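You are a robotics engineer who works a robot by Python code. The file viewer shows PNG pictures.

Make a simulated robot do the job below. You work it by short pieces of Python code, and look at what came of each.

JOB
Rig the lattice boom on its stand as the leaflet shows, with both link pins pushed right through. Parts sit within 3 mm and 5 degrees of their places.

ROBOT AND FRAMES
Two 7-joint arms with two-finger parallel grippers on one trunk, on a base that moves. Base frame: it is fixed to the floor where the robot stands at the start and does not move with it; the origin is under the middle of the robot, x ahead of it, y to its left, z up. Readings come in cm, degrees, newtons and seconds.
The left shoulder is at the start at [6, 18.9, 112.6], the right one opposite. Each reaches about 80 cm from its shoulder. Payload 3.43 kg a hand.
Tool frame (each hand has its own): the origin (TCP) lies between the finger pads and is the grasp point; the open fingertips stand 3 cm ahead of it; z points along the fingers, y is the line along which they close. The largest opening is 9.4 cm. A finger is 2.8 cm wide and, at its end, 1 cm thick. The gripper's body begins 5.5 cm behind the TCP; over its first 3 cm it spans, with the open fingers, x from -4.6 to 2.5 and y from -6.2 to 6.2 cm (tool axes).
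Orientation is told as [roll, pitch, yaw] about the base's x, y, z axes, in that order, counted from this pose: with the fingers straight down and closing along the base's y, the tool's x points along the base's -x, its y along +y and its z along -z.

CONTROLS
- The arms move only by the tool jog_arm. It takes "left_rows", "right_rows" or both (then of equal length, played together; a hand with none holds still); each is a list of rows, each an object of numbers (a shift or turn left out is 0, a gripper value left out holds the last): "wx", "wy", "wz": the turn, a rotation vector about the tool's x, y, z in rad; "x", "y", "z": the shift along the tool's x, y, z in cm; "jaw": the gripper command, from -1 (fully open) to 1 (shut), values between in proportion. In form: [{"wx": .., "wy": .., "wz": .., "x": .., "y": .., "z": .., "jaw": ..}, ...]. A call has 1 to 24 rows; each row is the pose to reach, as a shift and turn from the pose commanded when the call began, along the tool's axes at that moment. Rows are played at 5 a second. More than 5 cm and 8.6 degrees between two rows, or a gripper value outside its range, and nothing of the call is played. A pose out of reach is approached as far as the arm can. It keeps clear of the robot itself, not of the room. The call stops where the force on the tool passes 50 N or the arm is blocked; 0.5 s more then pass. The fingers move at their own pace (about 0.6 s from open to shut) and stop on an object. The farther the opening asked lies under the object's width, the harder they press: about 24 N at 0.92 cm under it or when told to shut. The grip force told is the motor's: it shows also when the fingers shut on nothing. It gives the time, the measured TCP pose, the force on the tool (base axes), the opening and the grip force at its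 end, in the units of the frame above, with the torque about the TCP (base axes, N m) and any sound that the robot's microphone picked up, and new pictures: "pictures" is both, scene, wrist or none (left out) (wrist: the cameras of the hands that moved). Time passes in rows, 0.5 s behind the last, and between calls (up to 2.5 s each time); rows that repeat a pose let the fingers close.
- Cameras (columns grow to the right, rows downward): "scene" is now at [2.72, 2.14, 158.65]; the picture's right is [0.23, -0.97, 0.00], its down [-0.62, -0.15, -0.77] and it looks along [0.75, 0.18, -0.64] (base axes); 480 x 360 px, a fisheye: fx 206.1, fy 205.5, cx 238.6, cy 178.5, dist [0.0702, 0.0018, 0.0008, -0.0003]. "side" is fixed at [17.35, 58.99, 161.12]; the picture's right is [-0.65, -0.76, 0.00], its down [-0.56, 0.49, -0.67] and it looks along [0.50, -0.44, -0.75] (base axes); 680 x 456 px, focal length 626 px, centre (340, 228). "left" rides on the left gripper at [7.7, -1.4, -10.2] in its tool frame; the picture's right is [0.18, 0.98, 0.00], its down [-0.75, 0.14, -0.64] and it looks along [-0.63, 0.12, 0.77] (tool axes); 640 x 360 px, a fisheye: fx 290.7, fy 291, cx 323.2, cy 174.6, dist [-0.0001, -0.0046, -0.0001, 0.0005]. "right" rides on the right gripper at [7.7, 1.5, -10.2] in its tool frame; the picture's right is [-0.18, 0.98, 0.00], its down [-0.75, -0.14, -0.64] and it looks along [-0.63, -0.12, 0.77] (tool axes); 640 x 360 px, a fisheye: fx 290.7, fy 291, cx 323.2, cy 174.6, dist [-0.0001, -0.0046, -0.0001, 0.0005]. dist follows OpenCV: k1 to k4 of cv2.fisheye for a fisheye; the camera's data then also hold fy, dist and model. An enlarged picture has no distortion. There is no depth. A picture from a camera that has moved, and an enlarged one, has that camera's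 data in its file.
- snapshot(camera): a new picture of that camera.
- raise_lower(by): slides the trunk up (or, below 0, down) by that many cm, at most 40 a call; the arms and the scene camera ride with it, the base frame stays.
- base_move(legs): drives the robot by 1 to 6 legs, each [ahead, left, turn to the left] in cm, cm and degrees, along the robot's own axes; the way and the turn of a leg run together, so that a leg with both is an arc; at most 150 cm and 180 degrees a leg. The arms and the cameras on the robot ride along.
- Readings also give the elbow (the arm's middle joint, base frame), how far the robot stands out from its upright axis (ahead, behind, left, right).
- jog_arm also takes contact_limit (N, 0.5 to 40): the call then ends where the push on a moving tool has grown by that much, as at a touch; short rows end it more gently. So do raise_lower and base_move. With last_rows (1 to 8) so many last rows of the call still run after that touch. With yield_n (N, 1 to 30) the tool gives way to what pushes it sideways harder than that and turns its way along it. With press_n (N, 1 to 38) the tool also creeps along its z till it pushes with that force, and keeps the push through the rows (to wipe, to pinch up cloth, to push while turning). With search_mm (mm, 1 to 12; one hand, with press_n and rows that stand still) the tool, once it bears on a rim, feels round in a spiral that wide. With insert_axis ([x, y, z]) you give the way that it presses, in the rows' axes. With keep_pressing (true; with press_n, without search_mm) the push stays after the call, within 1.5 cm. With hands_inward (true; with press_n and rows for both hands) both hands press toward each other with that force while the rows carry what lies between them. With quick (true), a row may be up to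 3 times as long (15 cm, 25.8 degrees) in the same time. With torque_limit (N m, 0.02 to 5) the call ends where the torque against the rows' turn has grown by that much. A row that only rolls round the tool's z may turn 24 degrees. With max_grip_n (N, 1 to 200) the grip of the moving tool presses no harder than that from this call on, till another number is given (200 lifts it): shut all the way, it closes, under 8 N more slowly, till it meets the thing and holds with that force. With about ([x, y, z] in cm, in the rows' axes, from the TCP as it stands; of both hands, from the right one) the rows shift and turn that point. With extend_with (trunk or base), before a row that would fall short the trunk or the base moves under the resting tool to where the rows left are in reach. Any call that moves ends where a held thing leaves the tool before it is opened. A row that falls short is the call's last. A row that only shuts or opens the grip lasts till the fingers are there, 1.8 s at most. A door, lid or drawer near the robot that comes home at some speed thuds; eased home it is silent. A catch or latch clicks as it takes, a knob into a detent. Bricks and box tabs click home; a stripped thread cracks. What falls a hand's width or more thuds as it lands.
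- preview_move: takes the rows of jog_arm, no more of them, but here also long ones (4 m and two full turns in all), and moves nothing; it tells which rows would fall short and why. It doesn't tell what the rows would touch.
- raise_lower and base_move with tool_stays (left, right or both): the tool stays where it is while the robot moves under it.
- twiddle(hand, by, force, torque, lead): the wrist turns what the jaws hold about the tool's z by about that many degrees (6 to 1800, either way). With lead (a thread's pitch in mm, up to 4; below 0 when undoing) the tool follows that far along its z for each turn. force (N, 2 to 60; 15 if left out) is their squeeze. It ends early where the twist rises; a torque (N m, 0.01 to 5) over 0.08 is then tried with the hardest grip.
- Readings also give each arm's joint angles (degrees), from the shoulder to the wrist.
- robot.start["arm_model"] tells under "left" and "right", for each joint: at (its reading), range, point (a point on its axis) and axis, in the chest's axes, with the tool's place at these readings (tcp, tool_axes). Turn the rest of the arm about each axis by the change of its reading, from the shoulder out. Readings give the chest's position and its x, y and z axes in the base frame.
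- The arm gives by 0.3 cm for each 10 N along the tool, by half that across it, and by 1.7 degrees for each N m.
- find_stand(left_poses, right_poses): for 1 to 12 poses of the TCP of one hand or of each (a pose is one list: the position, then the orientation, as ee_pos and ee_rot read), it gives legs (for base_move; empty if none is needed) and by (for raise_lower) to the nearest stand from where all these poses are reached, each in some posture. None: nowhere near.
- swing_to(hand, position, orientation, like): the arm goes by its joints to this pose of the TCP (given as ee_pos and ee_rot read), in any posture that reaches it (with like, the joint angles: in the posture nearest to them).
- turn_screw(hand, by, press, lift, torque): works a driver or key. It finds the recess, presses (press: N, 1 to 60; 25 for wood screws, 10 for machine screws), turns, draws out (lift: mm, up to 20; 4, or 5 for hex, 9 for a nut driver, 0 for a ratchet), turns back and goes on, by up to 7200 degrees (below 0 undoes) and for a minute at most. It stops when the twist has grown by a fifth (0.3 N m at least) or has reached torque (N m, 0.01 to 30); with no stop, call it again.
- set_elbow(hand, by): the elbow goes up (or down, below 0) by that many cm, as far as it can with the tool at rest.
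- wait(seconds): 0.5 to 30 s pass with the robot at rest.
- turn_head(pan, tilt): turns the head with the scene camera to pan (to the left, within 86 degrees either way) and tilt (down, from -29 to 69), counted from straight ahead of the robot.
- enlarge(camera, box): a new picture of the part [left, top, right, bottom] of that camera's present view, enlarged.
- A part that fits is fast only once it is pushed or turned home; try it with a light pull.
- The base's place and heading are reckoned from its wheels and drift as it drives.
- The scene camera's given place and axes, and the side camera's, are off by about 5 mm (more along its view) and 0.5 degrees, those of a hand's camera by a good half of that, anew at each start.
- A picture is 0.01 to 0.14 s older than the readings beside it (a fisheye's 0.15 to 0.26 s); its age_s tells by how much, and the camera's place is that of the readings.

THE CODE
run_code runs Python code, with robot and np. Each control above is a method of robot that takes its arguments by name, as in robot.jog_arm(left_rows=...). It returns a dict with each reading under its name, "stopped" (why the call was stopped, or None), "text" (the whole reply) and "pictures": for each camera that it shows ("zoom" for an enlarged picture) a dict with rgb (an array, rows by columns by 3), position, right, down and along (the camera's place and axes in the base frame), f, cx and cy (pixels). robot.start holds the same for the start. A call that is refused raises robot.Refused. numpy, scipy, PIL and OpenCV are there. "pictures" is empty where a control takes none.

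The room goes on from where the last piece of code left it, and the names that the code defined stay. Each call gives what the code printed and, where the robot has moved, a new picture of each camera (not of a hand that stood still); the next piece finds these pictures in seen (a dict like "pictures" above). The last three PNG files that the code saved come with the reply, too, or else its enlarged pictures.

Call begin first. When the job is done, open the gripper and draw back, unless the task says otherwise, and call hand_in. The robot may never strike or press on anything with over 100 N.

Request:
begin()

```text
The code runs in /workdir/runs/start0.
clock: 0.0
left_ee_pos: [31.27, 35.83, 107.65]
left_ee_rot: [0.0, 0.2, -0.1]
left_contact_force: [-0.3, 1.1, -0.5]
left_wrist_torque: [0.0, 0.01, -0.06]
left_opening: 9.4
left_grip_force: 0.0
left_joint angles: [34.1, 0.4, 13.7, 116.1, 0.0, 49.9, -34.1]
left_elbow: [12.22, 23.16, 142.9]
right_ee_pos: [41.27, -2.36, 107.2]
right_ee_rot: [0.1, 0.2, 0.0]
right_contact_force: [-0.2, 0.6, 0.4]
right_wrist_torque: [0.02, 0.0, -0.02]
right_opening: 9.39
right_grip_force: 0.1
right_joint angles: [-25.0, 16.8, 9.4, 99.0, 0.0, 54.8, 25.0]
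right_elbow: [19.08, -12.58, 140.43]
trunk travel left (down, up): [-69.8, 29.2]
robot x, y, heading: [0.11, 0.24, 0.0]
stands out: [46.4, 23.0, 42.1, 27.5]
chest position: [0.08, 0.02, 112.53]
chest axes: [[1.0, 0.0, -0.001], [0.0, 1.0, -0.0008], [0.001, 0.0008, 1.0]]
head pan, tilt: [13.2, 39.8]
at 0 s; pictures: scene, right, left, side
```

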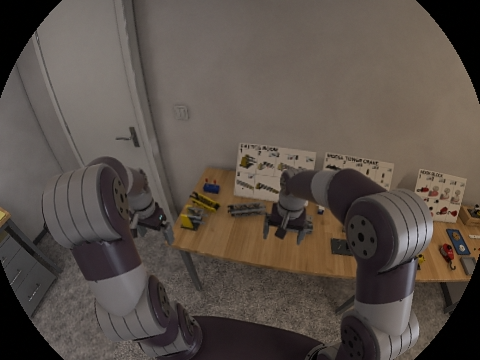

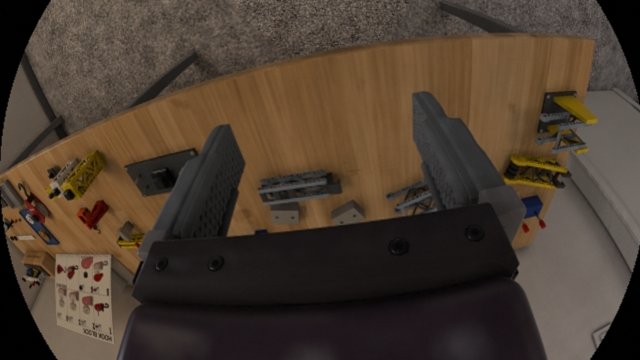

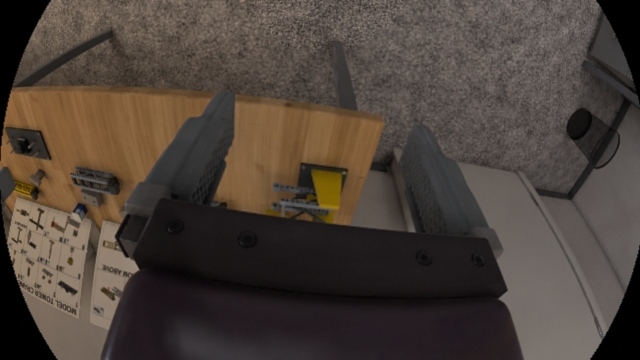

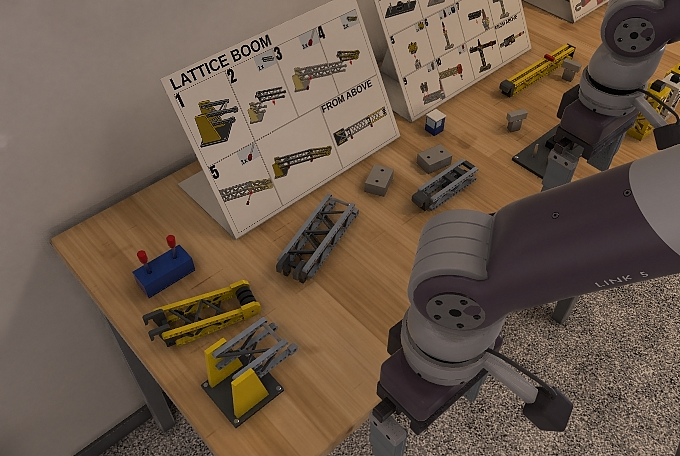

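```python
from PIL import Image
print(robot.start.keys())
print(robot.start['arm_model'])
def sv(p,name): Image.fromarray(p['rgb']).save(name)
r=robot.enlarge(camera='side',box=[155,0,405,240]); sv(r['pictures']['zoom'],'a.png'); print(r['text'])
r=robot.enlarge(camera='side',box=[110,200,370,440]); sv(r['pictures']['zoom'],'b.png')
r=robot.enlarge(camera='scene',box=[170,130,330,250]); sv(r['pictures']['zoom'],'c.png')
```

```text
dict_keys(['stopped', 'text', 'clock', 'left_ee_pos', 'left_ee_rot', 'left_contact_force', 'left_wrist_torque', 'left_opening', 'left_grip_force', 'left_joint angles', 'left_elbow', 'right_ee_pos', 'right_ee_rot', 'right_contact_force', 'right_wrist_torque', 'right_opening', 'right_grip_force', 'right_joint angles', 'right_elbow', 'trunk travel left (down, up)', 'robot x, y, heading', 'stands out', 'chest position', 'chest axes', 'head pan, tilt', 'pictures', 'arm_model'])
{'left': {'at': [34.07, 0.36, 13.7, 116.09, -0.01, 49.86, -34.07], 'range': [[-129.0, 129.0], [-18.0, 155.0], [-26.0, 95.0], [2.0, 147.0], [-164.0, 164.0], [-115.0, 55.0], [-172.0, 172.0]], 'point': [[5.9, 18.8, -9.94], [5.89, 18.79, 0.06], [5.95, 18.83, 15.94], [11.92, 22.87, 30.51], [19.25, 27.83, 27.59], [30.91, 35.71, 15.75], [30.92, 35.72, 8.75]], 'axis': [[-0.001, -0.0008, 1.0], [-0.5602, 0.8284, 0.0001], [-0.5602, 0.8284, 0.0001], [-0.5602, 0.8284, 0.0001], [-0.6339, -0.4287, 0.6437], [-0.5601, 0.8284, 0.0002], [-0.0009, -0.0009, 1.0]], 'slides': [False, False, False, False, False, False, False], 'tcp': [30.93, 35.73, -4.75], 'tool_axes': [[-1.0, 0.0, -0.0009], [0.0, 1.0, 0.0009], [0.0009, 0.0009, -1.0]]}, 'right': {'at': [-24.98, 16.83, 9.4, 98.98, 0.0, 54.79, 24.99], 'range': [[-129.0, 129.0], [-18.0, 155.0], [-26.0, 95.0], [2.0, 147.0], [-164.0, 164.0], [-115.0, 55.0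], [-172.0, 172.0]], 'point': [[5.9, -18.97, -9.97], [5.89, -18.98, 0.03], [10.04, -17.05, 15.23], [19.21, -12.78, 27.95], [27.43, -8.95, 25.81], [41.06, -2.59, 15.22], [41.07, -2.58, 8.22]], 'axis': [[0.001, 0.0008, -1.0], [-0.4224, 0.9064, 0.0003], [-0.4224, 0.9064, 0.0003], [-0.4224, 0.9064, 0.0003], [0.7412, 0.3456, -0.5756], [-0.4224, 0.9064, 0.0003], [0.001, 0.0008, -1.0]], 'slides': [False, False, False, False, False, False, False], 'tcp': [41.08, -2.57, -5.28], 'tool_axes': [[-1.0, 0.0, -0.001], [0.0, 1.0, 0.0008], [0.001, 0.0008, -1.0]]}}
1.90 times; it has an f, cx and cy of its own
at 0 s; pictures: a.png, b.png, c.png
```

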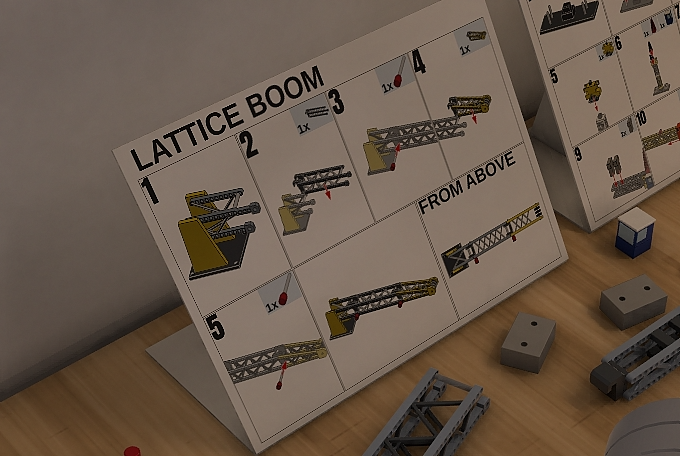

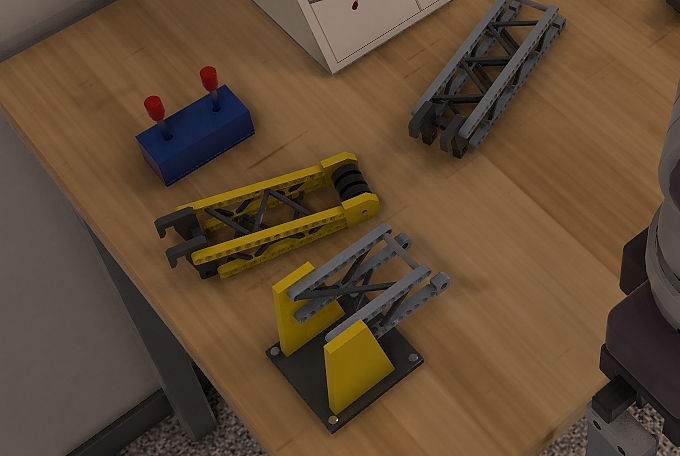

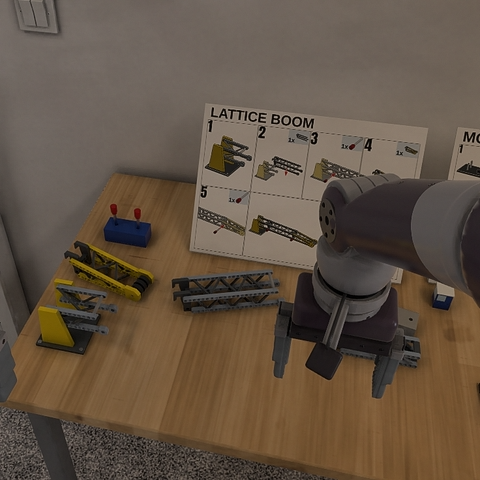

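```python
r=robot.enlarge(camera='side',box=[230,30,340,130]); sv(r['pictures']['zoom'],'a.png'); print(r['text'])
r=robot.enlarge(camera='side',box=[300,0,410,100]); sv(r['pictures']['zoom'],'b.png')
r=robot.enlarge(camera='side',box=[200,130,340,220]); sv(r['pictures']['zoom'],'c.png')
```

```text
4.56 times; it has an f, cx and cy of its own
at 0 s; pictures: a.png, b.png, c.png
```

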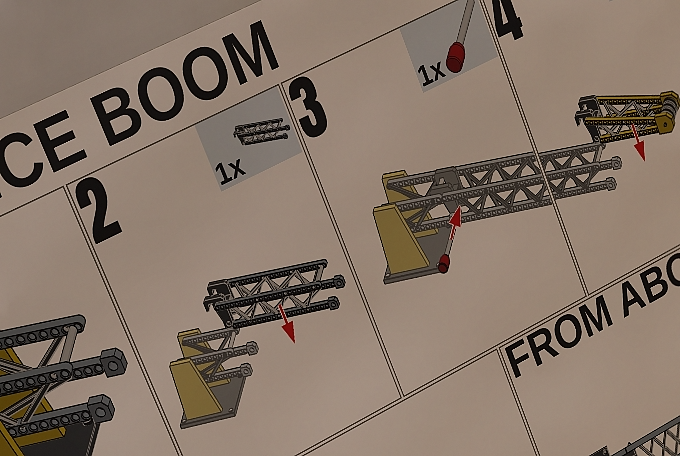

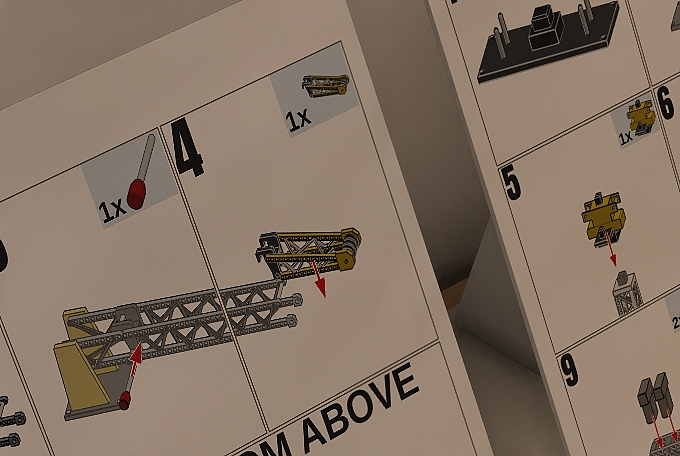

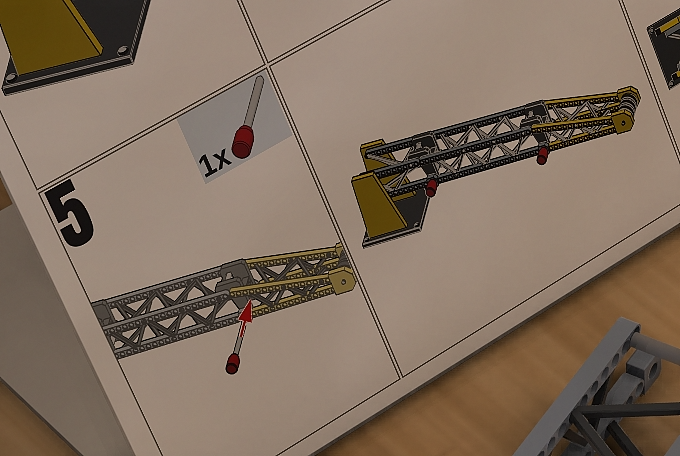

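```python
r=robot.enlarge(camera='side',box=[315,90,405,160]); sv(r['pictures']['zoom'],'a.png'); print(r['text'])
r=robot.enlarge(camera='side',box=[180,80,290,155]); sv(r['pictures']['zoom'],'b.png')
r=robot.enlarge(camera='side',box=[180,310,310,430]); sv(r['pictures']['zoom'],'c.png')
```

```text
6.51 times; it has an f, cx and cy of its own
at 0 s; pictures: a.png, b.png, c.png
```

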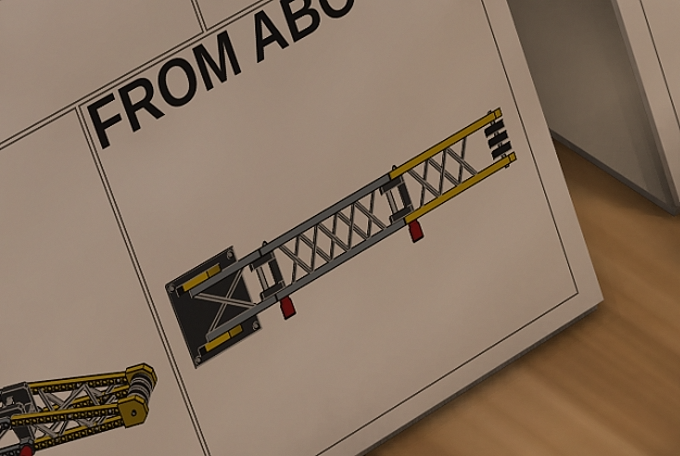

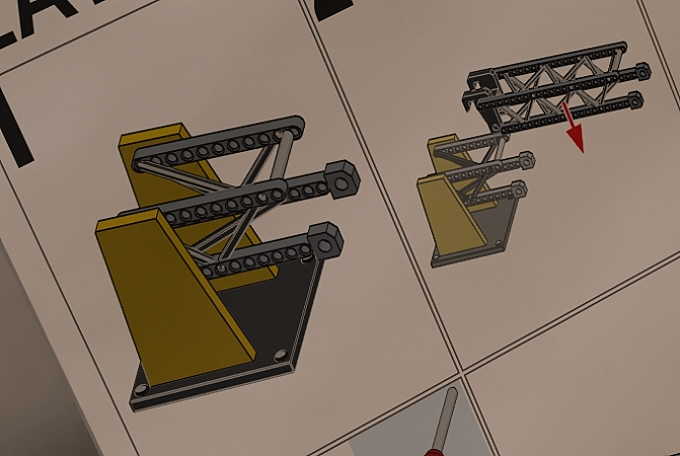

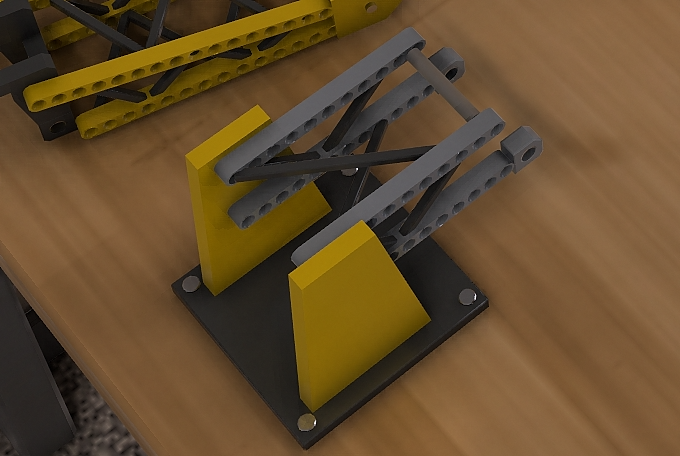

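```python
import cv2
from scipy.spatial.transform import Rotation as Rot
from scipy.optimize import least_squares
np.set_printoptions(precision=2,suppress=True,linewidth=150)
R0=np.diag([-1.,1,-1])
def e2R(e): return Rot.from_euler('xyz',e,degrees=True).as_matrix()@R0
def R2e(R): return Rot.from_matrix(R@R0).as_euler('xyz',degrees=True)
def ray(c,u,v):
    x=(u-c['cx'])/c['f']; y=(v-c['cy'])/c.get('fy',c['f'])
    if c.get('dist') is not None:
        q=cv2.fisheye.undistortPoints(np.array([[[x,y]]],float),np.eye(3),np.array(c['dist'],float))[0,0]; x,y=q
    d=x*np.array(c['right'])+y*np.array(c['down'])+np.array(c['along'])
    return np.array(c['position'],float),d/np.linalg.norm(d)
def proj(c,P):
    P=np.atleast_2d(P)-np.array(c['position'])
    X=P@np.array(c['right']);Y=P@np.array(c['down']);Z=P@np.array(c['along'])
    if c.get('dist') is not None:
        r=np.hypot(X,Y);th=np.arctan2(r,Z);k=c['dist']
        td=th*(1+k[0]*th**2+k[1]*th**4+k[2]*th**6+k[3]*th**8)
        x=X/r*td;y=Y/r*td
    else: x=X/Z;y=Y/Z
    return np.stack([x*c['f']+c['cx'],y*c.get('fy',c['f'])+c['cy']],1)
def tri(*obs):
    A=np.zeros((3,3));b=np.zeros(3);rs=[]
    for c,u,v in obs:
        o,d=ray(c,u,v);M=np.eye(3)-np.outer(d,d);A+=M;b+=M@o;rs.append((o,M))
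    P=np.linalg.solve(A,b)
    return P,np.array([np.linalg.norm(M@(P-o)) for o,M in rs])
def onz(c,u,v,z):
    o,d=ray(c,u,v);return o+d*(z-o[2])/d[2]
def zoom(cam,box,name=None):
    r=robot.enlarge(camera=cam,box=box);p=r['pictures']['zoom']
    if name: sv(p,name)
    return p
print({k:(v if k!='rgb' else v.shape) for k,v in robot.start['pictures']['left'].items()})
S1=zoom('side',[110,200,370,440],'a.png')
C1=zoom('scene',[172,172,232,236],'b.png')
L1=zoom('left',[255,140,365,235],'c.png')
print({k:(v if k!='rgb' else v.shape) for k,v in C1.items()})
```

```text
{'position': array([ 23.45,  34.38, 117.85]), 'right': array([-0.18,  0.98, -0.  ]), 'down': array([0.76, 0.14, 0.64]), 'along': array([ 0.63,  0.12, -0.77]), 'f': 290.7, 'cx': 323.2, 'cy': 174.6, 'fy': 291.0, 'dist': array([-0., -0., -0.,  0.]), 'model': 'fisheye', 'age_s': 0.218, 'rgb': (360, 640, 3)}
{'position': array([  2.72,   2.14, 158.65]), 'right': array([ 0.23, -0.97,  0.  ]), 'down': array([-0.62, -0.15, -0.77]), 'along': array([ 0.75,  0.18, -0.64]), 'f': 1468.2, 'cx': 512.8, 'cy': 47.8, 'age_s': 0.19, 'rgb': (480, 480, 3)}
at 0 s; pictures: a.png, b.png, c.png
```

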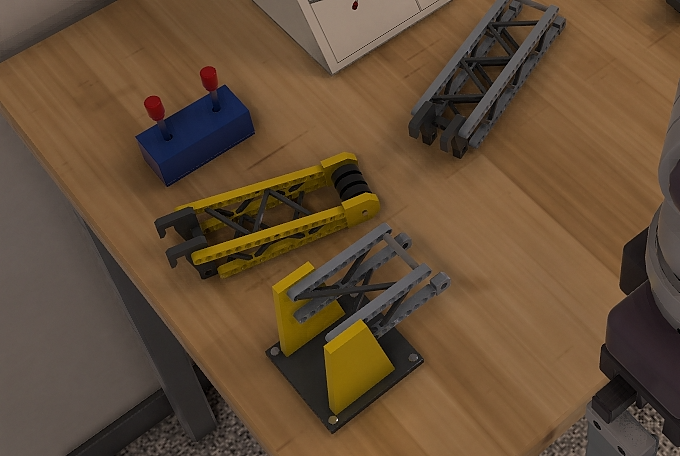

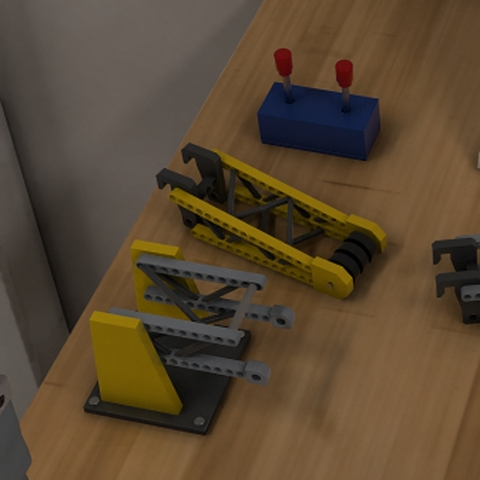

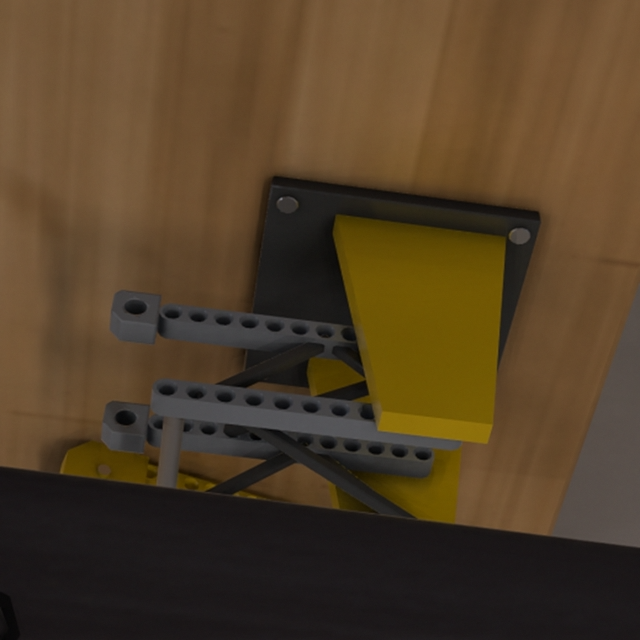

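```python
for n,o in dict(b1=[(S1,333,420),(C1,94,401),(L1,519,236)],b2=[(S1,413,357),(C1,199,421),(L1,287,204)],
 lugN=[(S1,443,284),(C1,258,376),(L1,134,307)],lugF=[(S1,405,243),(C1,281,319),(L1,125,417)],
 pin1=[(S1,153,101),(C1,283,54)],pin2=[(S1,208,71),(C1,344,65)],sheave=[(S1,365,212),(C1,331,285),(L1,104,469)],
 blk=[(S1,166,185),(C1,259,143)]).items(): print(n,*tri(*o))
```

```text
b1 [56.85 44.57 75.25] [0.02 0.33 0.35]
b2 [57.01 36.82 75.21] [0.04 0.33 0.29]
lugN [58.26 32.49 79.85] [0.07 0.34 0.27]
lugF [63.   32.59 80.09] [0.13 0.35 0.23]
pin1 [87.35 41.07 82.09] [0.23 0.23]
pin2 [87.12 35.78 82.18] [0.26 0.26]
sheave [70.24 31.84 75.82] [0.09 0.43 0.37]
blk [85.05 43.16 73.94] [0.33 0.33]
at 0 s; pictures: none, as the robot has not moved
```

```python
side0=robot.start['pictures']['side']; sc0=robot.start['pictures']['scene']; l0=robot.start['pictures']['left']; r0=robot.start['pictures']['right']
print('corner',tri((sc0,171,244),(l0,384,117)), tri((sc0,207,165),(side0,50,237)))
print('edge',onz(l0,240,95,74.4),onz(r0,300,58,74.4),onz(side0,300,456,74.4))
print('leg', onz(sc0,198,289,0), onz(sc0,337,312,0), onz(l0,338,44,0))
r=robot.turn_head(pan=10,tilt=66); print(r['text'])
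zoom('scene',[60,40,420,340],'a.png')
```

```text
corner (array([54.07, 54.86, 56.23]), array([0.66, 0.66])) (array([109.42,  49.9 ,  74.52]), array([0.47, 0.47]))
edge [44.74 24.26 74.4 ] [45.8  -6.89 74.4 ] [47.13 40.64 74.4 ]
leg [50.75 45.51  0.  ] [ 52.39 -61.98   0.  ] [51.39 45.46  0.  ]
clock: 1.3
left_ee_pos: [31.31, 35.79, 107.65]
left_ee_rot: [-0.1, 0.2, -0.1]
left_contact_force: [0.0, 0.6, 0.0]
left_wrist_torque: [0.0, -0.01, -0.02]
left_opening: 9.4
left_grip_force: 0.1
left_joint angles: [34.0, 0.4, 13.7, 116.0, 0.0, 49.9, -34.0]
left_elbow: [12.22, 23.16, 142.9]
right_ee_pos: [41.31, -2.39, 107.22]
right_ee_rot: [0.0, 0.2, 0.0]
right_contact_force: [-0.4, 0.8, -0.8]
right_wrist_torque: [0.03, 0.01, 0.02]
right_opening: 9.39
right_grip_force: 0.1
right_joint angles: [-24.9, 16.9, 9.4, 98.9, 0.0, 54.9, 24.9]
right_elbow: [19.34, -12.86, 140.54]
trunk travel left (down, up): [-69.8, 29.2]
robot x, y, heading: [0.11, 0.24, 0.0]
stands out: [46.5, 23.0, 42.1, 27.5]
chest position: [0.09, 0.02, 112.53]
chest axes: [[1.0, 0.0, -0.001], [0.0, 1.0, -0.0008], [0.001, 0.0008, 1.0]]
head pan, tilt: [9.9, 66.1]
at 1 s; pictures: scene, side, a.png
```

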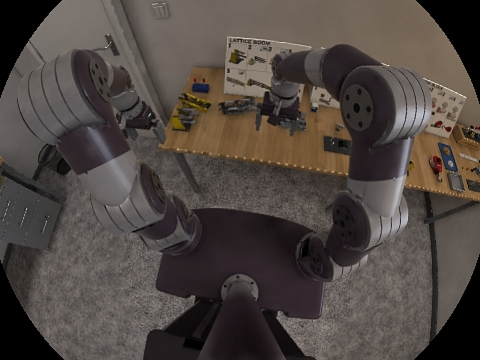

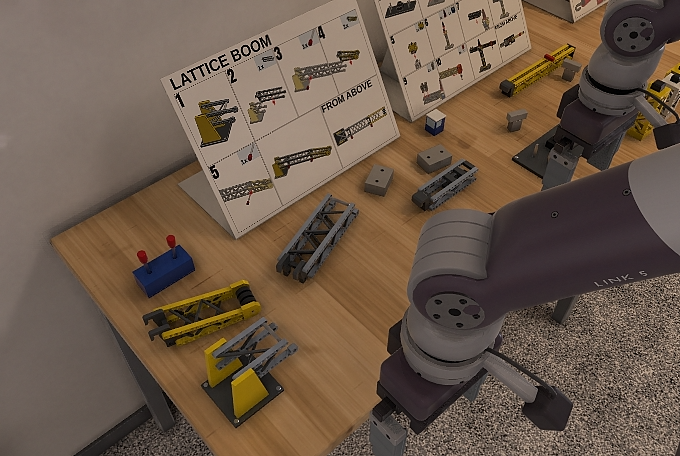

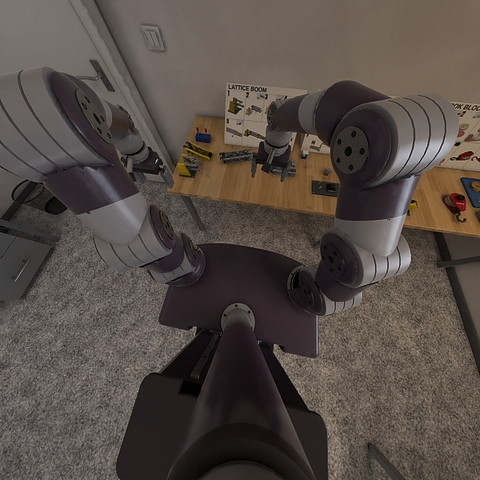

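```python
last=r
def upd(r,show=True):
    global last
    last=r
    if show:
        for h in ('left','right'):
            print(h[0],np.array(r[h+'_ee_pos']),np.array(r[h+'_ee_rot']),'F',np.array(r[h+'_contact_force']),'T',np.array(r[h+'_wrist_torque']),'op',r[h+'_opening'],'g',r[h+'_grip_force'],'q',np.array(r[h+'_joint angles']))
        if r['stopped']: print('STOPPED',r['stopped'])
        ex=[l for l in r['text'].split('\n') if not any(l.startswith(k) for k in ('clock','left_','right_','trunk travel','robot x','stands out','chest ','head pan'))]
        if ex: print(ex)
    return r
def pose(h): return np.array(last[h+'_ee_pos'],float),e2R(last[h+'_ee_rot'])
def mkrows(h,p=None,R=None,jaw=None,step=3.0,astep=7.0,n=None,hold=0):
    p0,Ra=pose(h)
    p=p0 if p is None else np.array(p,float)
    R=Ra if R is None else (e2R(R) if np.ndim(R)==1 else R)
    d=Ra.T@(p-p0); w=Rot.from_matrix(Ra.T@R).as_rotvec()
    if n is None: n=max(1,int(np.ceil(max(np.linalg.norm(d)/step,np.degrees(np.linalg.norm(w))/astep))))
    rows=[]
    for i in list(range(1,n+1))+[n]*hold:
        t=i/n; row=dict(x=d[0]*t,y=d[1]*t,z=d[2]*t,wx=w[0]*t,wy=w[1]*t,wz=w[2]*t)
        if jaw is not None: row['jaw']=jaw
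        rows.append({k:float(v) for k,v in row.items()})
    return rows
def move(h,p=None,R=None,jaw=None,step=3.0,astep=7.0,hold=0,show=True,**kw):
    p0,Ra=pose(h)
    p=p0 if p is None else np.array(p,float)
    R=Ra if R is None else (e2R(R) if np.ndim(R)==1 else R)
    for it in range(6):
        rows=mkrows(h,p,R,jaw,step,astep,hold=hold)
        r=robot.jog_arm(**{h+'_rows':rows[:24]},**kw)
        upd(r,show and (len(rows)<=24 or r['stopped']))
        if len(rows)<=24 or r['stopped']: break
    return r
def prev(h,p,R):
    r=robot.preview_move(**{h+'_rows':mkrows(h,p,R,n=8)}); print(r['text']); return r
def snap(cam,name=None):
    p=robot.snapshot(camera=cam)['pictures'][cam]
    if name: sv(p,name)
    return p
move('left',[35,36,108],[0,0,-90]); move('left',[35,36,108],[0,0,-150]);
```

```text
l [ 34.63  36.05 108.19] [  0.2  -0.1 -89.8] F [-0.8  0.2 -0.4] T [-0.01  0.04 -0.01] op 9.4 g 0.0 q [  31.     5.1   13.   109.3    0.2   52.6 -120.8]
r [ 41.32  -2.39 107.22] [0.  0.2 0. ] F [ 0.3 -0.2  0.6] T [ 0.01 -0.03  0.  ] op 9.39 g 0.0 q [-24.9  16.9   9.4  98.9   0.   54.9  24.9]
["left joints allow a turn about the tool's z of: [50.0, -290.0]"]
l [ 35.03  35.8  107.79] [  -0.4    0.1 -142.9] F [-0.8 -1.1 -0.8] T [ 0.03 -0.04 -0.01] op 9.4 g 0.1 q [  29.9    7.2   10.9  110.6   -0.7   51.2 -172.4]
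r [ 41.24  -2.32 107.  ] [0.  0.3 0. ] F [-0.9  0.4 -0.9] T [ 0.   -0.02  0.  ] op 9.39 g 0.0 q [-25.   15.6  12.6  97.3   0.   54.6  25. ]
['left hand out of reach, approached as far as the arm can: row 9 (row 9: joint 7 at its end (1 is at the shoulder); short by 0.1 cm and 7.0 degrees)', "left joints allow a turn about the tool's z of: [0.0, -340.0]"]
at 9 s; pictures: scene, left, side
```

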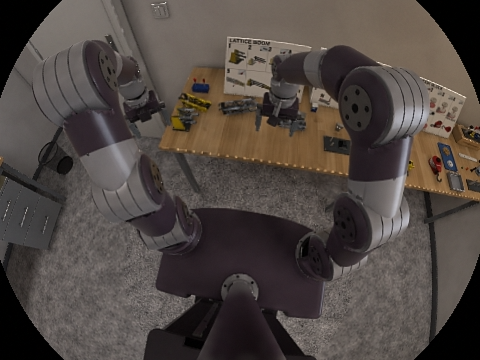

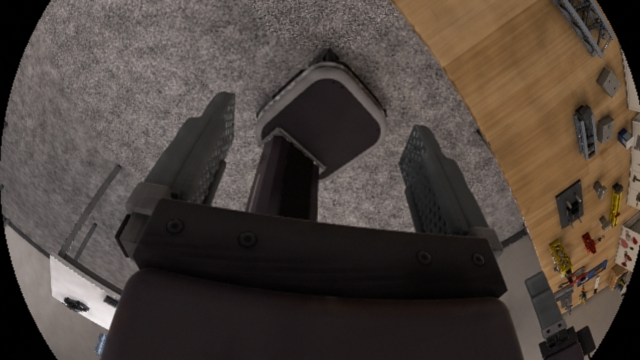

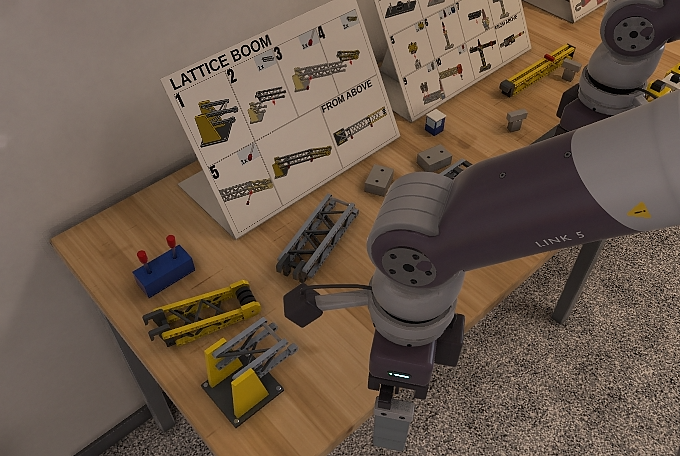

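```python
c=seen['left']
for uv,z in [((386,125),20),((328,62),20),((258,125),20),((322,172),20),((278,128),20)]: print(uv,onz(c,*uv,z))
s=seen['scene']; print('platform',onz(s,240,209,100),onz(s,165,240,100),onz(s,320,243,100))
AM=robot.start['arm_model']
def fk(h,q,allp=False):
    m=AM[h];R=np.eye(3);t=np.zeros(3);pts=[]
    for i in range(7):
        a=np.array(m['axis'][i]);a=a/np.linalg.norm(a);p=np.array(m['point'][i])
        pts.append(R@p+t)
        Ri=Rot.from_rotvec(a*np.radians(q[i]-m['at'][i])).as_matrix()
        t=R@(p-Ri@p)+t;R=R@Ri
    P=R@np.array(m['tcp'])+t;Rt=R@np.array(m['tool_axes']).T
    return (P,Rt,np.array(pts)) if allp else (P,Rt)
def ik(h,p,R,chest,q0=None,ntry=12):
    R=e2R(R) if np.ndim(R)==1 else R
    m=AM[h];lo,hi=np.array(m['range']).T;p=np.array(p)-np.array(chest);out=[]
    rng=np.random.default_rng(0)
    for k in range(ntry):
        qs=np.array(q0 if (q0 is not None and k==0) else [0,30,30,70,0,20,0]+rng.uniform(-1,1,7)*[40,30,25,40,120,50,170],float)
        qs=np.clip(qs,lo+1,hi-1)
        def f(q):
            P,Rt=fk(h,q);return np.r_[P-p,30*Rot.from_matrix(Rt.T@R).as_rotvec(),0.002*(q-(lo+hi)/2)/(hi-lo)*100]
        s=least_squares(f,qs,bounds=(lo,hi),max_nfev=60)
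        if np.linalg.norm(s.fun[:6])<0.1 and not any(np.abs(s.x-o).max()<10 for o in out): out.append(s.x)
    return out
print(fk('left',last['left_joint angles'])[0]+last['chest position'],last['left_ee_pos'])
print(onz(S1,425,110,78.5),onz(S1,460,125,78.5),onz(S1,555,8,78.5), onz(S1,160,225,78.5),onz(S1,170,255,78.5))
```

```text
(386, 125) [ 20.22 -16.06  20.  ]
(328, 62) [20.13 17.94 20.  ]
(258, 125) [-17.11  17.69  20.  ]
(322, 172) [-14.54 -16.86  20.  ]
(278, 128) [-12.29  11.22  20.  ]
platform [ 15.24   3.39 100.  ] [  2.66  22.03 100.  ] [  9.05 -20.   100.  ]
[ 35.05  35.69 108.06] [35.03, 35.8, 107.79]
[74.04 22.34 78.5 ] [70.67 21.04 78.5 ] [75.88  5.18 78.5 ] [78.65 46.27 78.5 ] [75.56 47.09 78.5 ]
at 9 s; pictures: none, as the robot has not moved
```

```python
move('left',[35,33,108],[0,0,-60],show=False); move('left',[35,30,108],[0,0,0],show=False)
r=upd(robot.base_move(legs=[[22,20,0]])); print(r['robot x, y, heading'],r['chest position'])
r=upd(robot.turn_head(pan=8,tilt=55),False)
```

```text
l [ 57.58  50.5  108.03] [-0.4 -0.1 -0.1] F [ 1.1 -0.1 -0.1] T [0.03 0.02 0.  ] op 9.4 g 0.0 q [ 21.3   1.9  12.8 114.7   0.4  50.7 -21.8]
r [ 63.86  18.07 106.99] [0.  0.3 0.1] F [ 0.2  0.3 -0.4] T [-0.01  0.01  0.01] op 9.39 g 0.1 q [-25.   15.6  12.4  97.2   0.   54.8  25. ]
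[22.33, 20.67, 0.4] [22.74, 20.38, 112.84]
at 18 s; pictures: scene, right, left, side
```

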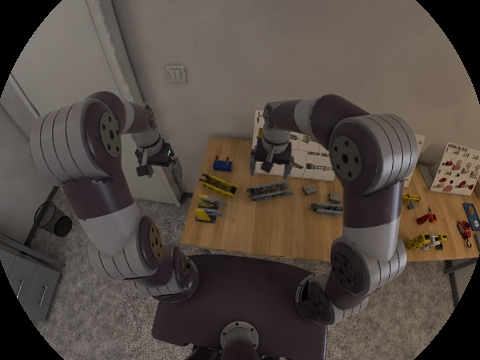

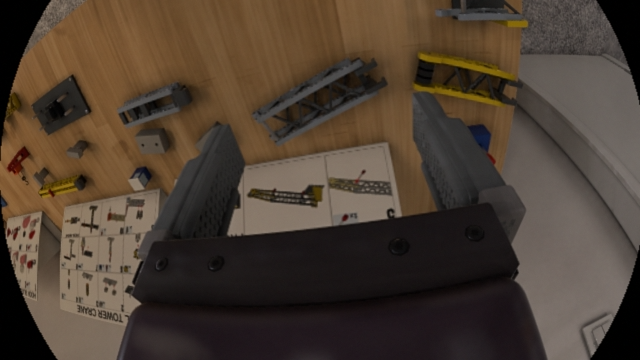

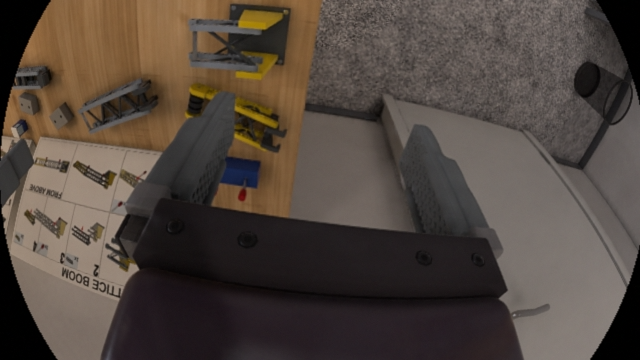

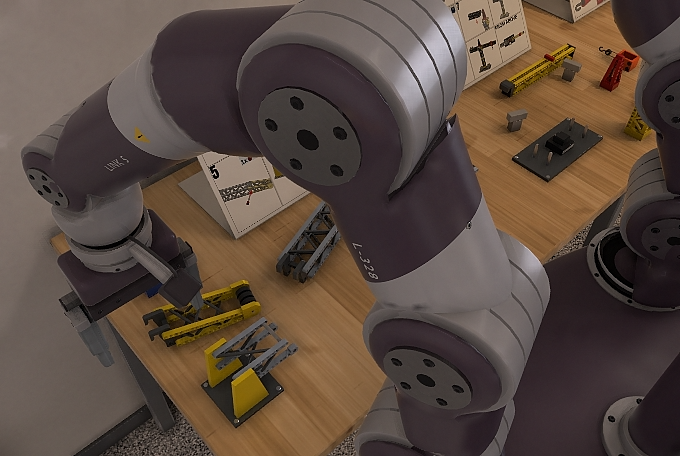

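```python
V={}
def zat(cam,P,half,name=None,key=None,base=None):
    c=base or snap(cam); u,v=proj(c,P)[0]; H,W=c['rgb'].shape[:2]
    box=[int(round(max(0,u-half))),int(round(max(0,v-half))),int(round(min(W,u+half))),int(round(min(H,v+half)))]
    z=zoom(cam,box,name)
    if cam in('left','right'): z['hand']=cam; z['tp']=pose(cam)
    if key: V[key]=z
    return z
move('right',[62,5,107],[0,0,0],show=False)
move('left',[52,37,92],[0,0,0])
zat('left',[60,37,80],75,'a.png','L_a');
```

```text
l [52.11 36.82 91.85] [0.3 0.1 0. ] F [ 0.5  0.3 -0.1] T [0.02 0.02 0.  ] op 9.4 g 0.0 q [ -5.8   7.4  33.5 128.1  -1.   11.    6.6]
r [ 62.05   4.78 107.16] [0.  0.2 0.1] F [ 0.5 -1.1  0.1] T [ 0.03 -0.02 -0.02] op 9.39 g 0.0 q [ -5.7   5.5  15.5 108.7  -0.1  50.4   5.7]
["left joints allow a turn about the tool's z of: [180.0, -160.0]"]
at 22 s; pictures: scene, right, left, side, a.png
```

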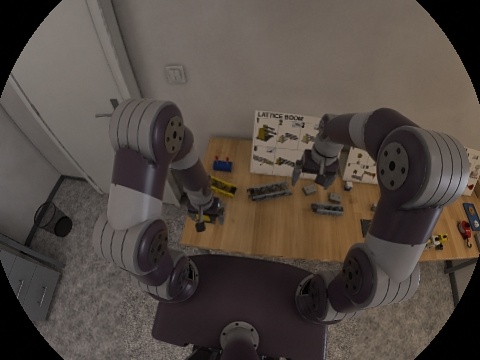

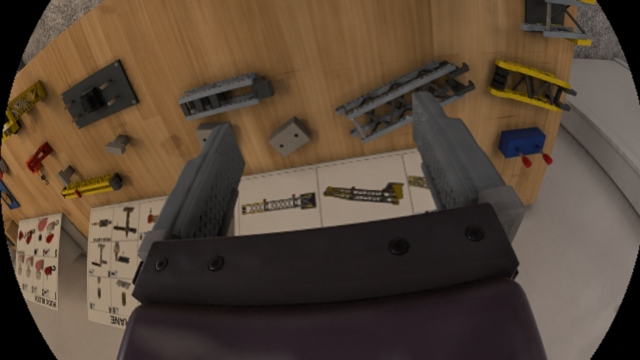

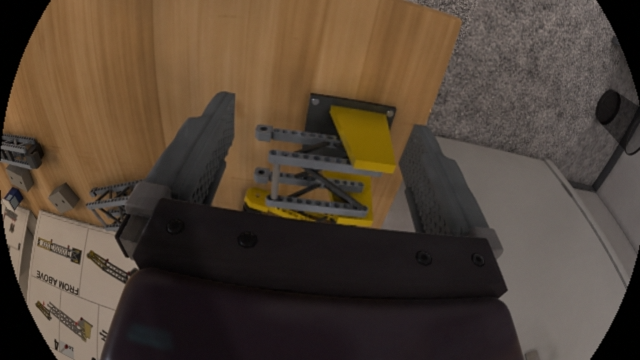

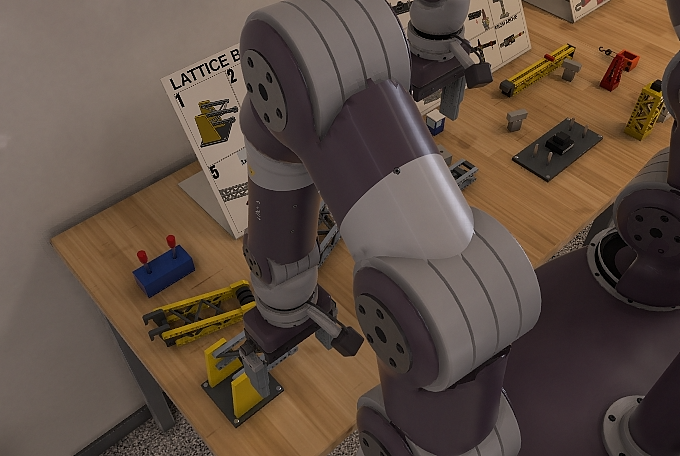

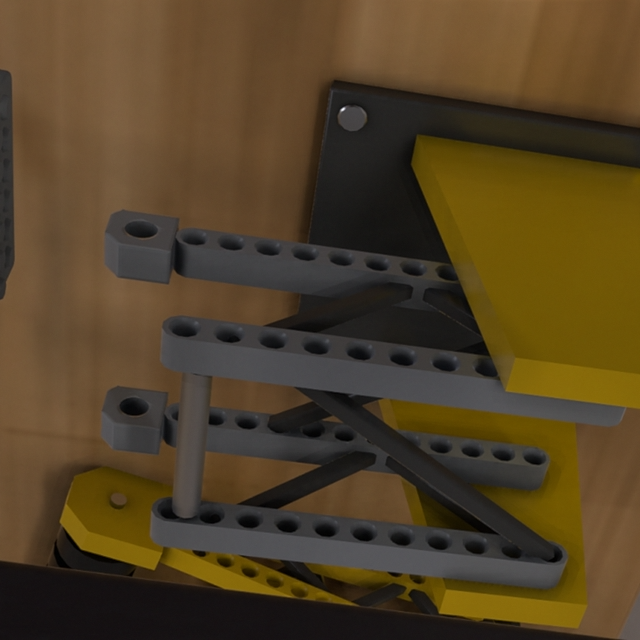

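```python
move('left',[60,28,93],[0,0,85])
zat('left',[60.5,34,81],65,'a.png','L_b');
move('left',[66,32,93],[0,0,145])
zat('left',[60.5,34,81],65,'b.png','L_c');
move('left',[60,31,95],[0,0,60],show=False)
move('left',[52,34,92],[0,0,0],show=False)
prev('left',[51,34,83],[0,-30,0])
```

```text
l [60.04 28.25 92.87] [ 0.   0.1 85. ] F [0.4 0.  0.6] T [-0.01 -0.02  0.02] op 9.4 g 0.2 q [-19.1  18.8  26.2 110.2   0.3  24.8 103.7]
r [ 61.93   4.61 107.11] [0.1 0.2 0.1] F [1.1 0.4 0.5] T [-0.03 -0.03  0.01] op 9.39 g 0.1 q [ -5.7   5.5  15.5 108.7  -0.1  50.4   5.7]
["left joints allow a turn about the tool's z of: [270.0, -60.0]"]
l [65.97 32.07 93.02] [  0.1   0.3 145.1] F [0.1 0.1 0.1] T [ 0.   -0.02  0.  ] op 9.4 g 0.0 q [-10.7  25.3  23.1 100.7   0.6  30.7 155.2]
r [ 61.91   4.62 107.12] [0.1 0.2 0.1] F [-0.2 -0.5 -0.2] T [0.   0.03 0.01] op 9.39 g 0.1 q [ -5.7   5.4  15.5 108.8  -0.1  50.4   5.7]
["left joints allow a turn about the tool's z of: [320.0, -10.0]"]
left hand would fall short: row 4, 5, 6, 7, 8 (row 4: joint 2 at its end (1 is at the shoulder); short by 1.0 cm and 3.0 degrees; the last pose is in reach with the trunk moved by 10.0 cm; with extend_with the robot looks for a place from which the rows are in reach)
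at 33 s; pictures: scene, left, side, a.png, b.png
```

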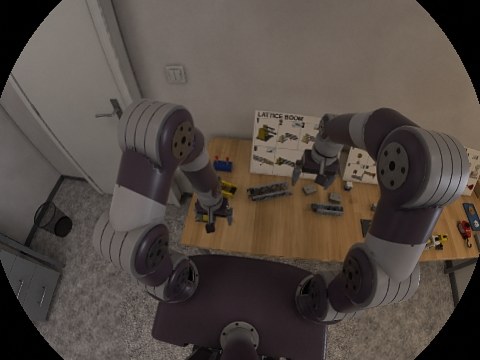

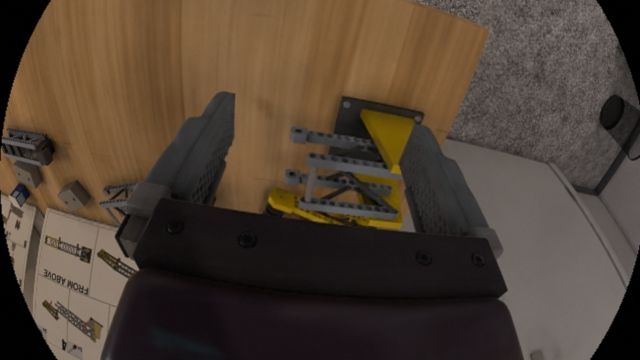

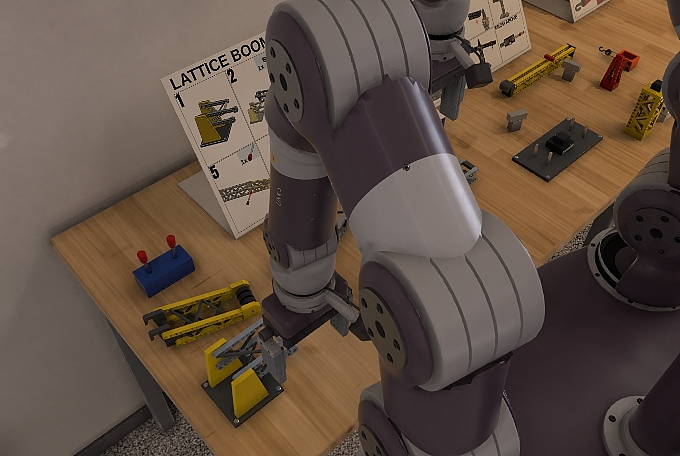

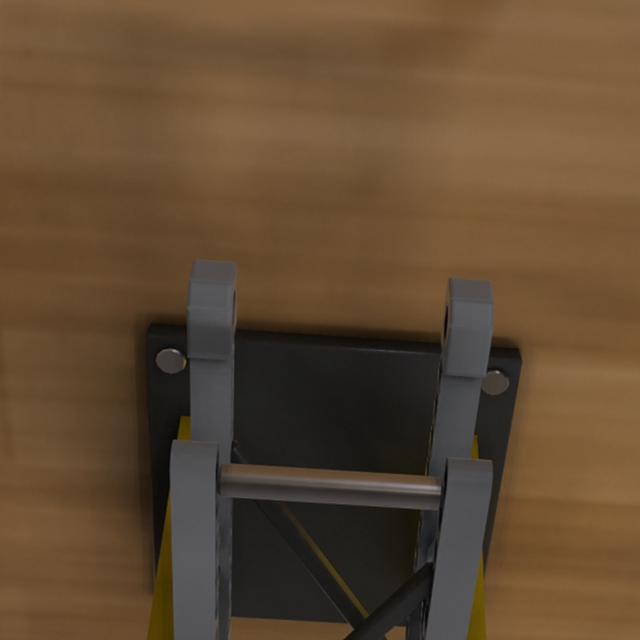

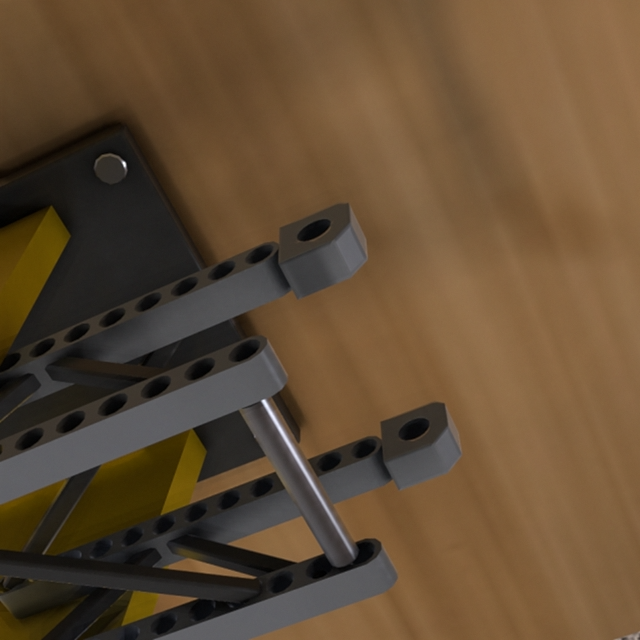

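```python
HE={'left':np.zeros(6),'right':np.zeros(6)}   # correction in camera axes: shift cm, rot rad
def cor(c,he=None):
    if 'hand' not in c: return c
    he=HE[c['hand']] if he is None else he
    A=np.stack([c['right'],c['down'],c['along']],1).astype(float)
    U,_,Vt=np.linalg.svd(A);A=U@Vt
    B=A@Rot.from_rotvec(he[3:]).as_matrix()
    d=dict(c);d['position']=np.array(c['position'])+A@he[:3];d['right'],d['down'],d['along']=B.T;d.pop('hand');return d
OB={
'b2':[('L_a',351,118),('L_b',496,382)],'b3':[('L_b',171,360),('L_c',110,168)],
'Ntbo':[('L_a',177,250),('L_b',488,378),('L_c',399,490)],'Ntbi':[('L_a',169,283),('L_b',443,375),('L_c',382,461)],
'Ntfo':[('L_a',121,247),('L_b',492,333),('L_c',449,472)],'Ntfi':[('L_a',120,277),('L_b',449,330),('L_c',432,444)],
'Ftbi':[('L_a',162,422),('L_b',231,360),('L_c',298,298)],'Ftbo':[('L_a',158,452),('L_b',188,358),('L_c',279,264)],
'Ftfi':[('L_a',115,418),('L_b',232,308),('L_c',352,276)],'Ftfo':[('L_a',112,449),('L_b',188,305),('L_c',331,243)]}
def T(obs): return tri(*[(cor(V[k]),u,v) for k,u,v in obs])
for n,o in OB.items(): print(n,*T(o))
print({k:repr(v) for k,v in V['L_a'].items() if k!='rgb'})
print([float(x) for x in V['L_a']['right']],[float(x) for x in V['L_a']['position']])
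def BA(OB,hands=('left',)):
    names=list(OB);P0=np.concatenate([T(OB[n])[0] for n in names]);nh=6*len(hands)
    def f(x):
        he={h:x[6*i:6*i+6] for i,h in enumerate(hands)};cs={};res=[]
        for i,n in enumerate(names):
            for k,u,v in OB[n]:
                if k not in cs: cs[k]=cor(V[k],he.get(V[k].get('hand')))
                res+=list((proj(cs[k],x[nh+3*i:nh+3*i+3])[0]-[u,v])/2.5)
        for h in hands: res+=list(he[h][:3]/0.3)+list(he[h][3:]/0.006)
        return np.array(res)
    s=least_squares(f,np.r_[np.concatenate([HE[h] for h in hands]),P0],loss='soft_l1')
    cov=np.linalg.inv(s.jac.T@s.jac)
    for i,h in enumerate(hands):
        HE[h]=s.x[6*i:6*i+6];sd=np.sqrt(np.diag(cov))[6*i:6*i+6];print(h,HE[h][:3],np.degrees(HE[h][3:]),'sd',sd[:3],np.degrees(sd[3:]))
    print('rms px',2.5*np.sqrt(np.mean(s.fun**2)))
BA(OB)
for n,o in OB.items(): print(n,*T(o))
```

```text
b2 [56.26 37.04 77.04] [0.2 0.2]
b3 [63.83 37.16 77.31] [0. 0.]
Ntbo [57.25 33.73 82.15] [0.16 0.2  0.05]
Ntbi [58.08 33.7  82.19] [0.23 0.22 0.05]
Ntfo [57.34 32.66 82.27] [0.18 0.23 0.05]
Ntfi [58.09 32.69 82.24] [0.21 0.24 0.04]
Ftbi [61.98 33.78 82.07] [0.24 0.25 0.04]
Ftbo [62.78 33.76 82.19] [0.23 0.22 0.04]
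Ftfi [62.01 32.71 82.09] [0.21 0.22 0.04]
Ftfo [62.81 32.71 82.21] [0.19 0.16 0.08]
{'position': 'array([ 44.22,  35.33, 102.04])', 'right': 'array([-0.19,  0.98,  0.  ])', 'down': 'array([0.75, 0.14, 0.64])', 'along': 'array([ 0.63,  0.12, -0.77])', 'f': '1162.5', 'cx': '383.2', 'cy': '415.7', 'age_s': '0.218', 'hand': "'left'", 'tp': '(array([52.11, 36.82, 91.85]), array([[-1.  ,  0.  , -0.  ],\n       [-0.  ,  1.  ,  0.01],\n       [ 0.  ,  0.01, -1.  ]]))'}
[-0.1855, 0.9826, 0.0033] [44.22, 35.33, 102.04]
left [ 0.   -0.36 -0.33] [-0.07  0.54 -4.69] sd [0.23 0.43 0.46] [0.32 0.52 0.96]
rms px 5.3034320209441415
b2 [56.24 36.71 76.46] [0.2 0.2]
b3 [63.93 37.59 76.81] [0.07 0.07]
Ntbo [57.39 33.47 81.7 ] [0.05 0.04 0.08]
Ntbi [58.24 33.5  81.77] [0.05 0.07 0.02]
Ntfo [57.57 32.38 81.82] [0.03 0.08 0.09]
Ntfi [58.34 32.47 81.81] [0.04 0.08 0.06]
Ftbi [62.2  33.88 81.73] [0.09 0.14 0.07]
Ftbo [63.01 33.92 81.87] [0.07 0.11 0.06]
Ftfi [62.32 32.79 81.77] [0.05 0.09 0.06]
Ftfo [63.13 32.85 81.91] [0.02 0.04 0.02]
at 33 s; pictures: none, as the robot has not moved
```

```python
HE['left']=np.zeros(6)
for k in V:
    c=V[k];p,R=c['tp'];print(k,c['f'],c['cx'],c['cy'],p,R2e(R),c['position'],R.T@(c['position']-p),R.T@c['along'],R.T@c['right'])
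for n,o in OB.items():
    P=T(o)[0];print(n,[(k,(proj(V[k],P)[0]-[u,v]).round(1).tolist()) for k,u,v in o])
z=zat('left',[60.5,34,81],65,'a.png','L_d')
from PIL import ImageDraw
def ov(c,pts=(),lines=(),name='a.png',scale=1,gain=1.0,col=(0,255,0)):
    cc=cor(c);im=np.clip(c['rgb'].astype(float)*gain,0,255).astype(np.uint8)
    if scale!=1: im=cv2.resize(im,None,fx=scale,fy=scale,interpolation=cv2.INTER_CUBIC)
    im=np.ascontiguousarray(im)
    for L in lines:
        q=(proj(cc,np.array(L))+0.5)*scale-0.5
        cv2.polylines(im,[np.round(q*16).astype(np.int32)],False,col,1,cv2.LINE_AA,4)
    for P in pts:
        u,v=(proj(cc,P)[0]+0.5)*scale-0.5;cv2.circle(im,(int(u*16),int(v*16)),2*16,(255,0,0),-1,cv2.LINE_AA,4)
    if name: Image.fromarray(im).save(name)
    return im
pts=[T(o)[0] for o in OB.values()]
ov(z,pts,name='a.png')
```

```text
L_a 1162.5 383.2 415.7 [52.11 36.82 91.85] [0.3 0.1 0. ] [ 44.22  35.33 102.04] [  7.91  -1.44 -10.18] [-0.63  0.12  0.77] [0.19 0.98 0.  ]
L_b 1337.6 377.1 538.0 [60.04 28.25 92.87] [-0.   0.1 85. ] [ 60.82  20.47 103.13] [  7.7   -1.46 -10.25] [-0.63  0.12  0.77] [ 0.18  0.98 -0.  ]
L_c 1337.6 300.5 541.9 [65.97 32.07 93.02] [  0.1   0.3 145.1] [ 72.92  28.92 103.39] [  7.56  -1.37 -10.33] [-0.63  0.12  0.77] [ 0.19  0.98 -0.  ]
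b2 [('L_a', [4.9, 7.1]), ('L_b', [5.9, -6.1])]
b3 [('L_b', [-0.1, -0.0]), ('L_c', [-0.0, 0.1])]
Ntbo [('L_a', [3.3, 7.3]), ('L_b', [9.0, -5.6]), ('L_c', [-2.0, -1.7])]
Ntbi [('L_a', [6.6, 9.2]), ('L_b', [10.0, -6.3]), ('L_c', [1.0, -2.6])]
Ntfo [('L_a', [4.2, 8.5]), ('L_b', [10.1, -7.7]), ('L_c', [-2.6, -1.0])]
Ntfi [('L_a', [5.6, 9.2]), ('L_b', [10.9, -7.4]), ('L_c', [-1.0, -2.0])]
Ftbi [('L_a', [5.2, 9.1]), ('L_b', [10.5, -8.4]), ('L_c', [-0.4, -2.1])]
Ftbo [('L_a', [5.3, 8.2]), ('L_b', [9.1, -7.5]), ('L_c', [0.9, -2.1])]
Ftfi [('L_a', [4.6, 7.9]), ('L_b', [9.9, -6.8]), ('L_c', [-0.3, -2.6])]
Ftfo [('L_a', [5.2, 6.6]), ('L_b', [8.2, -4.0]), ('L_c', [3.0, -3.8])]
at 33 s; pictures: a.png
```

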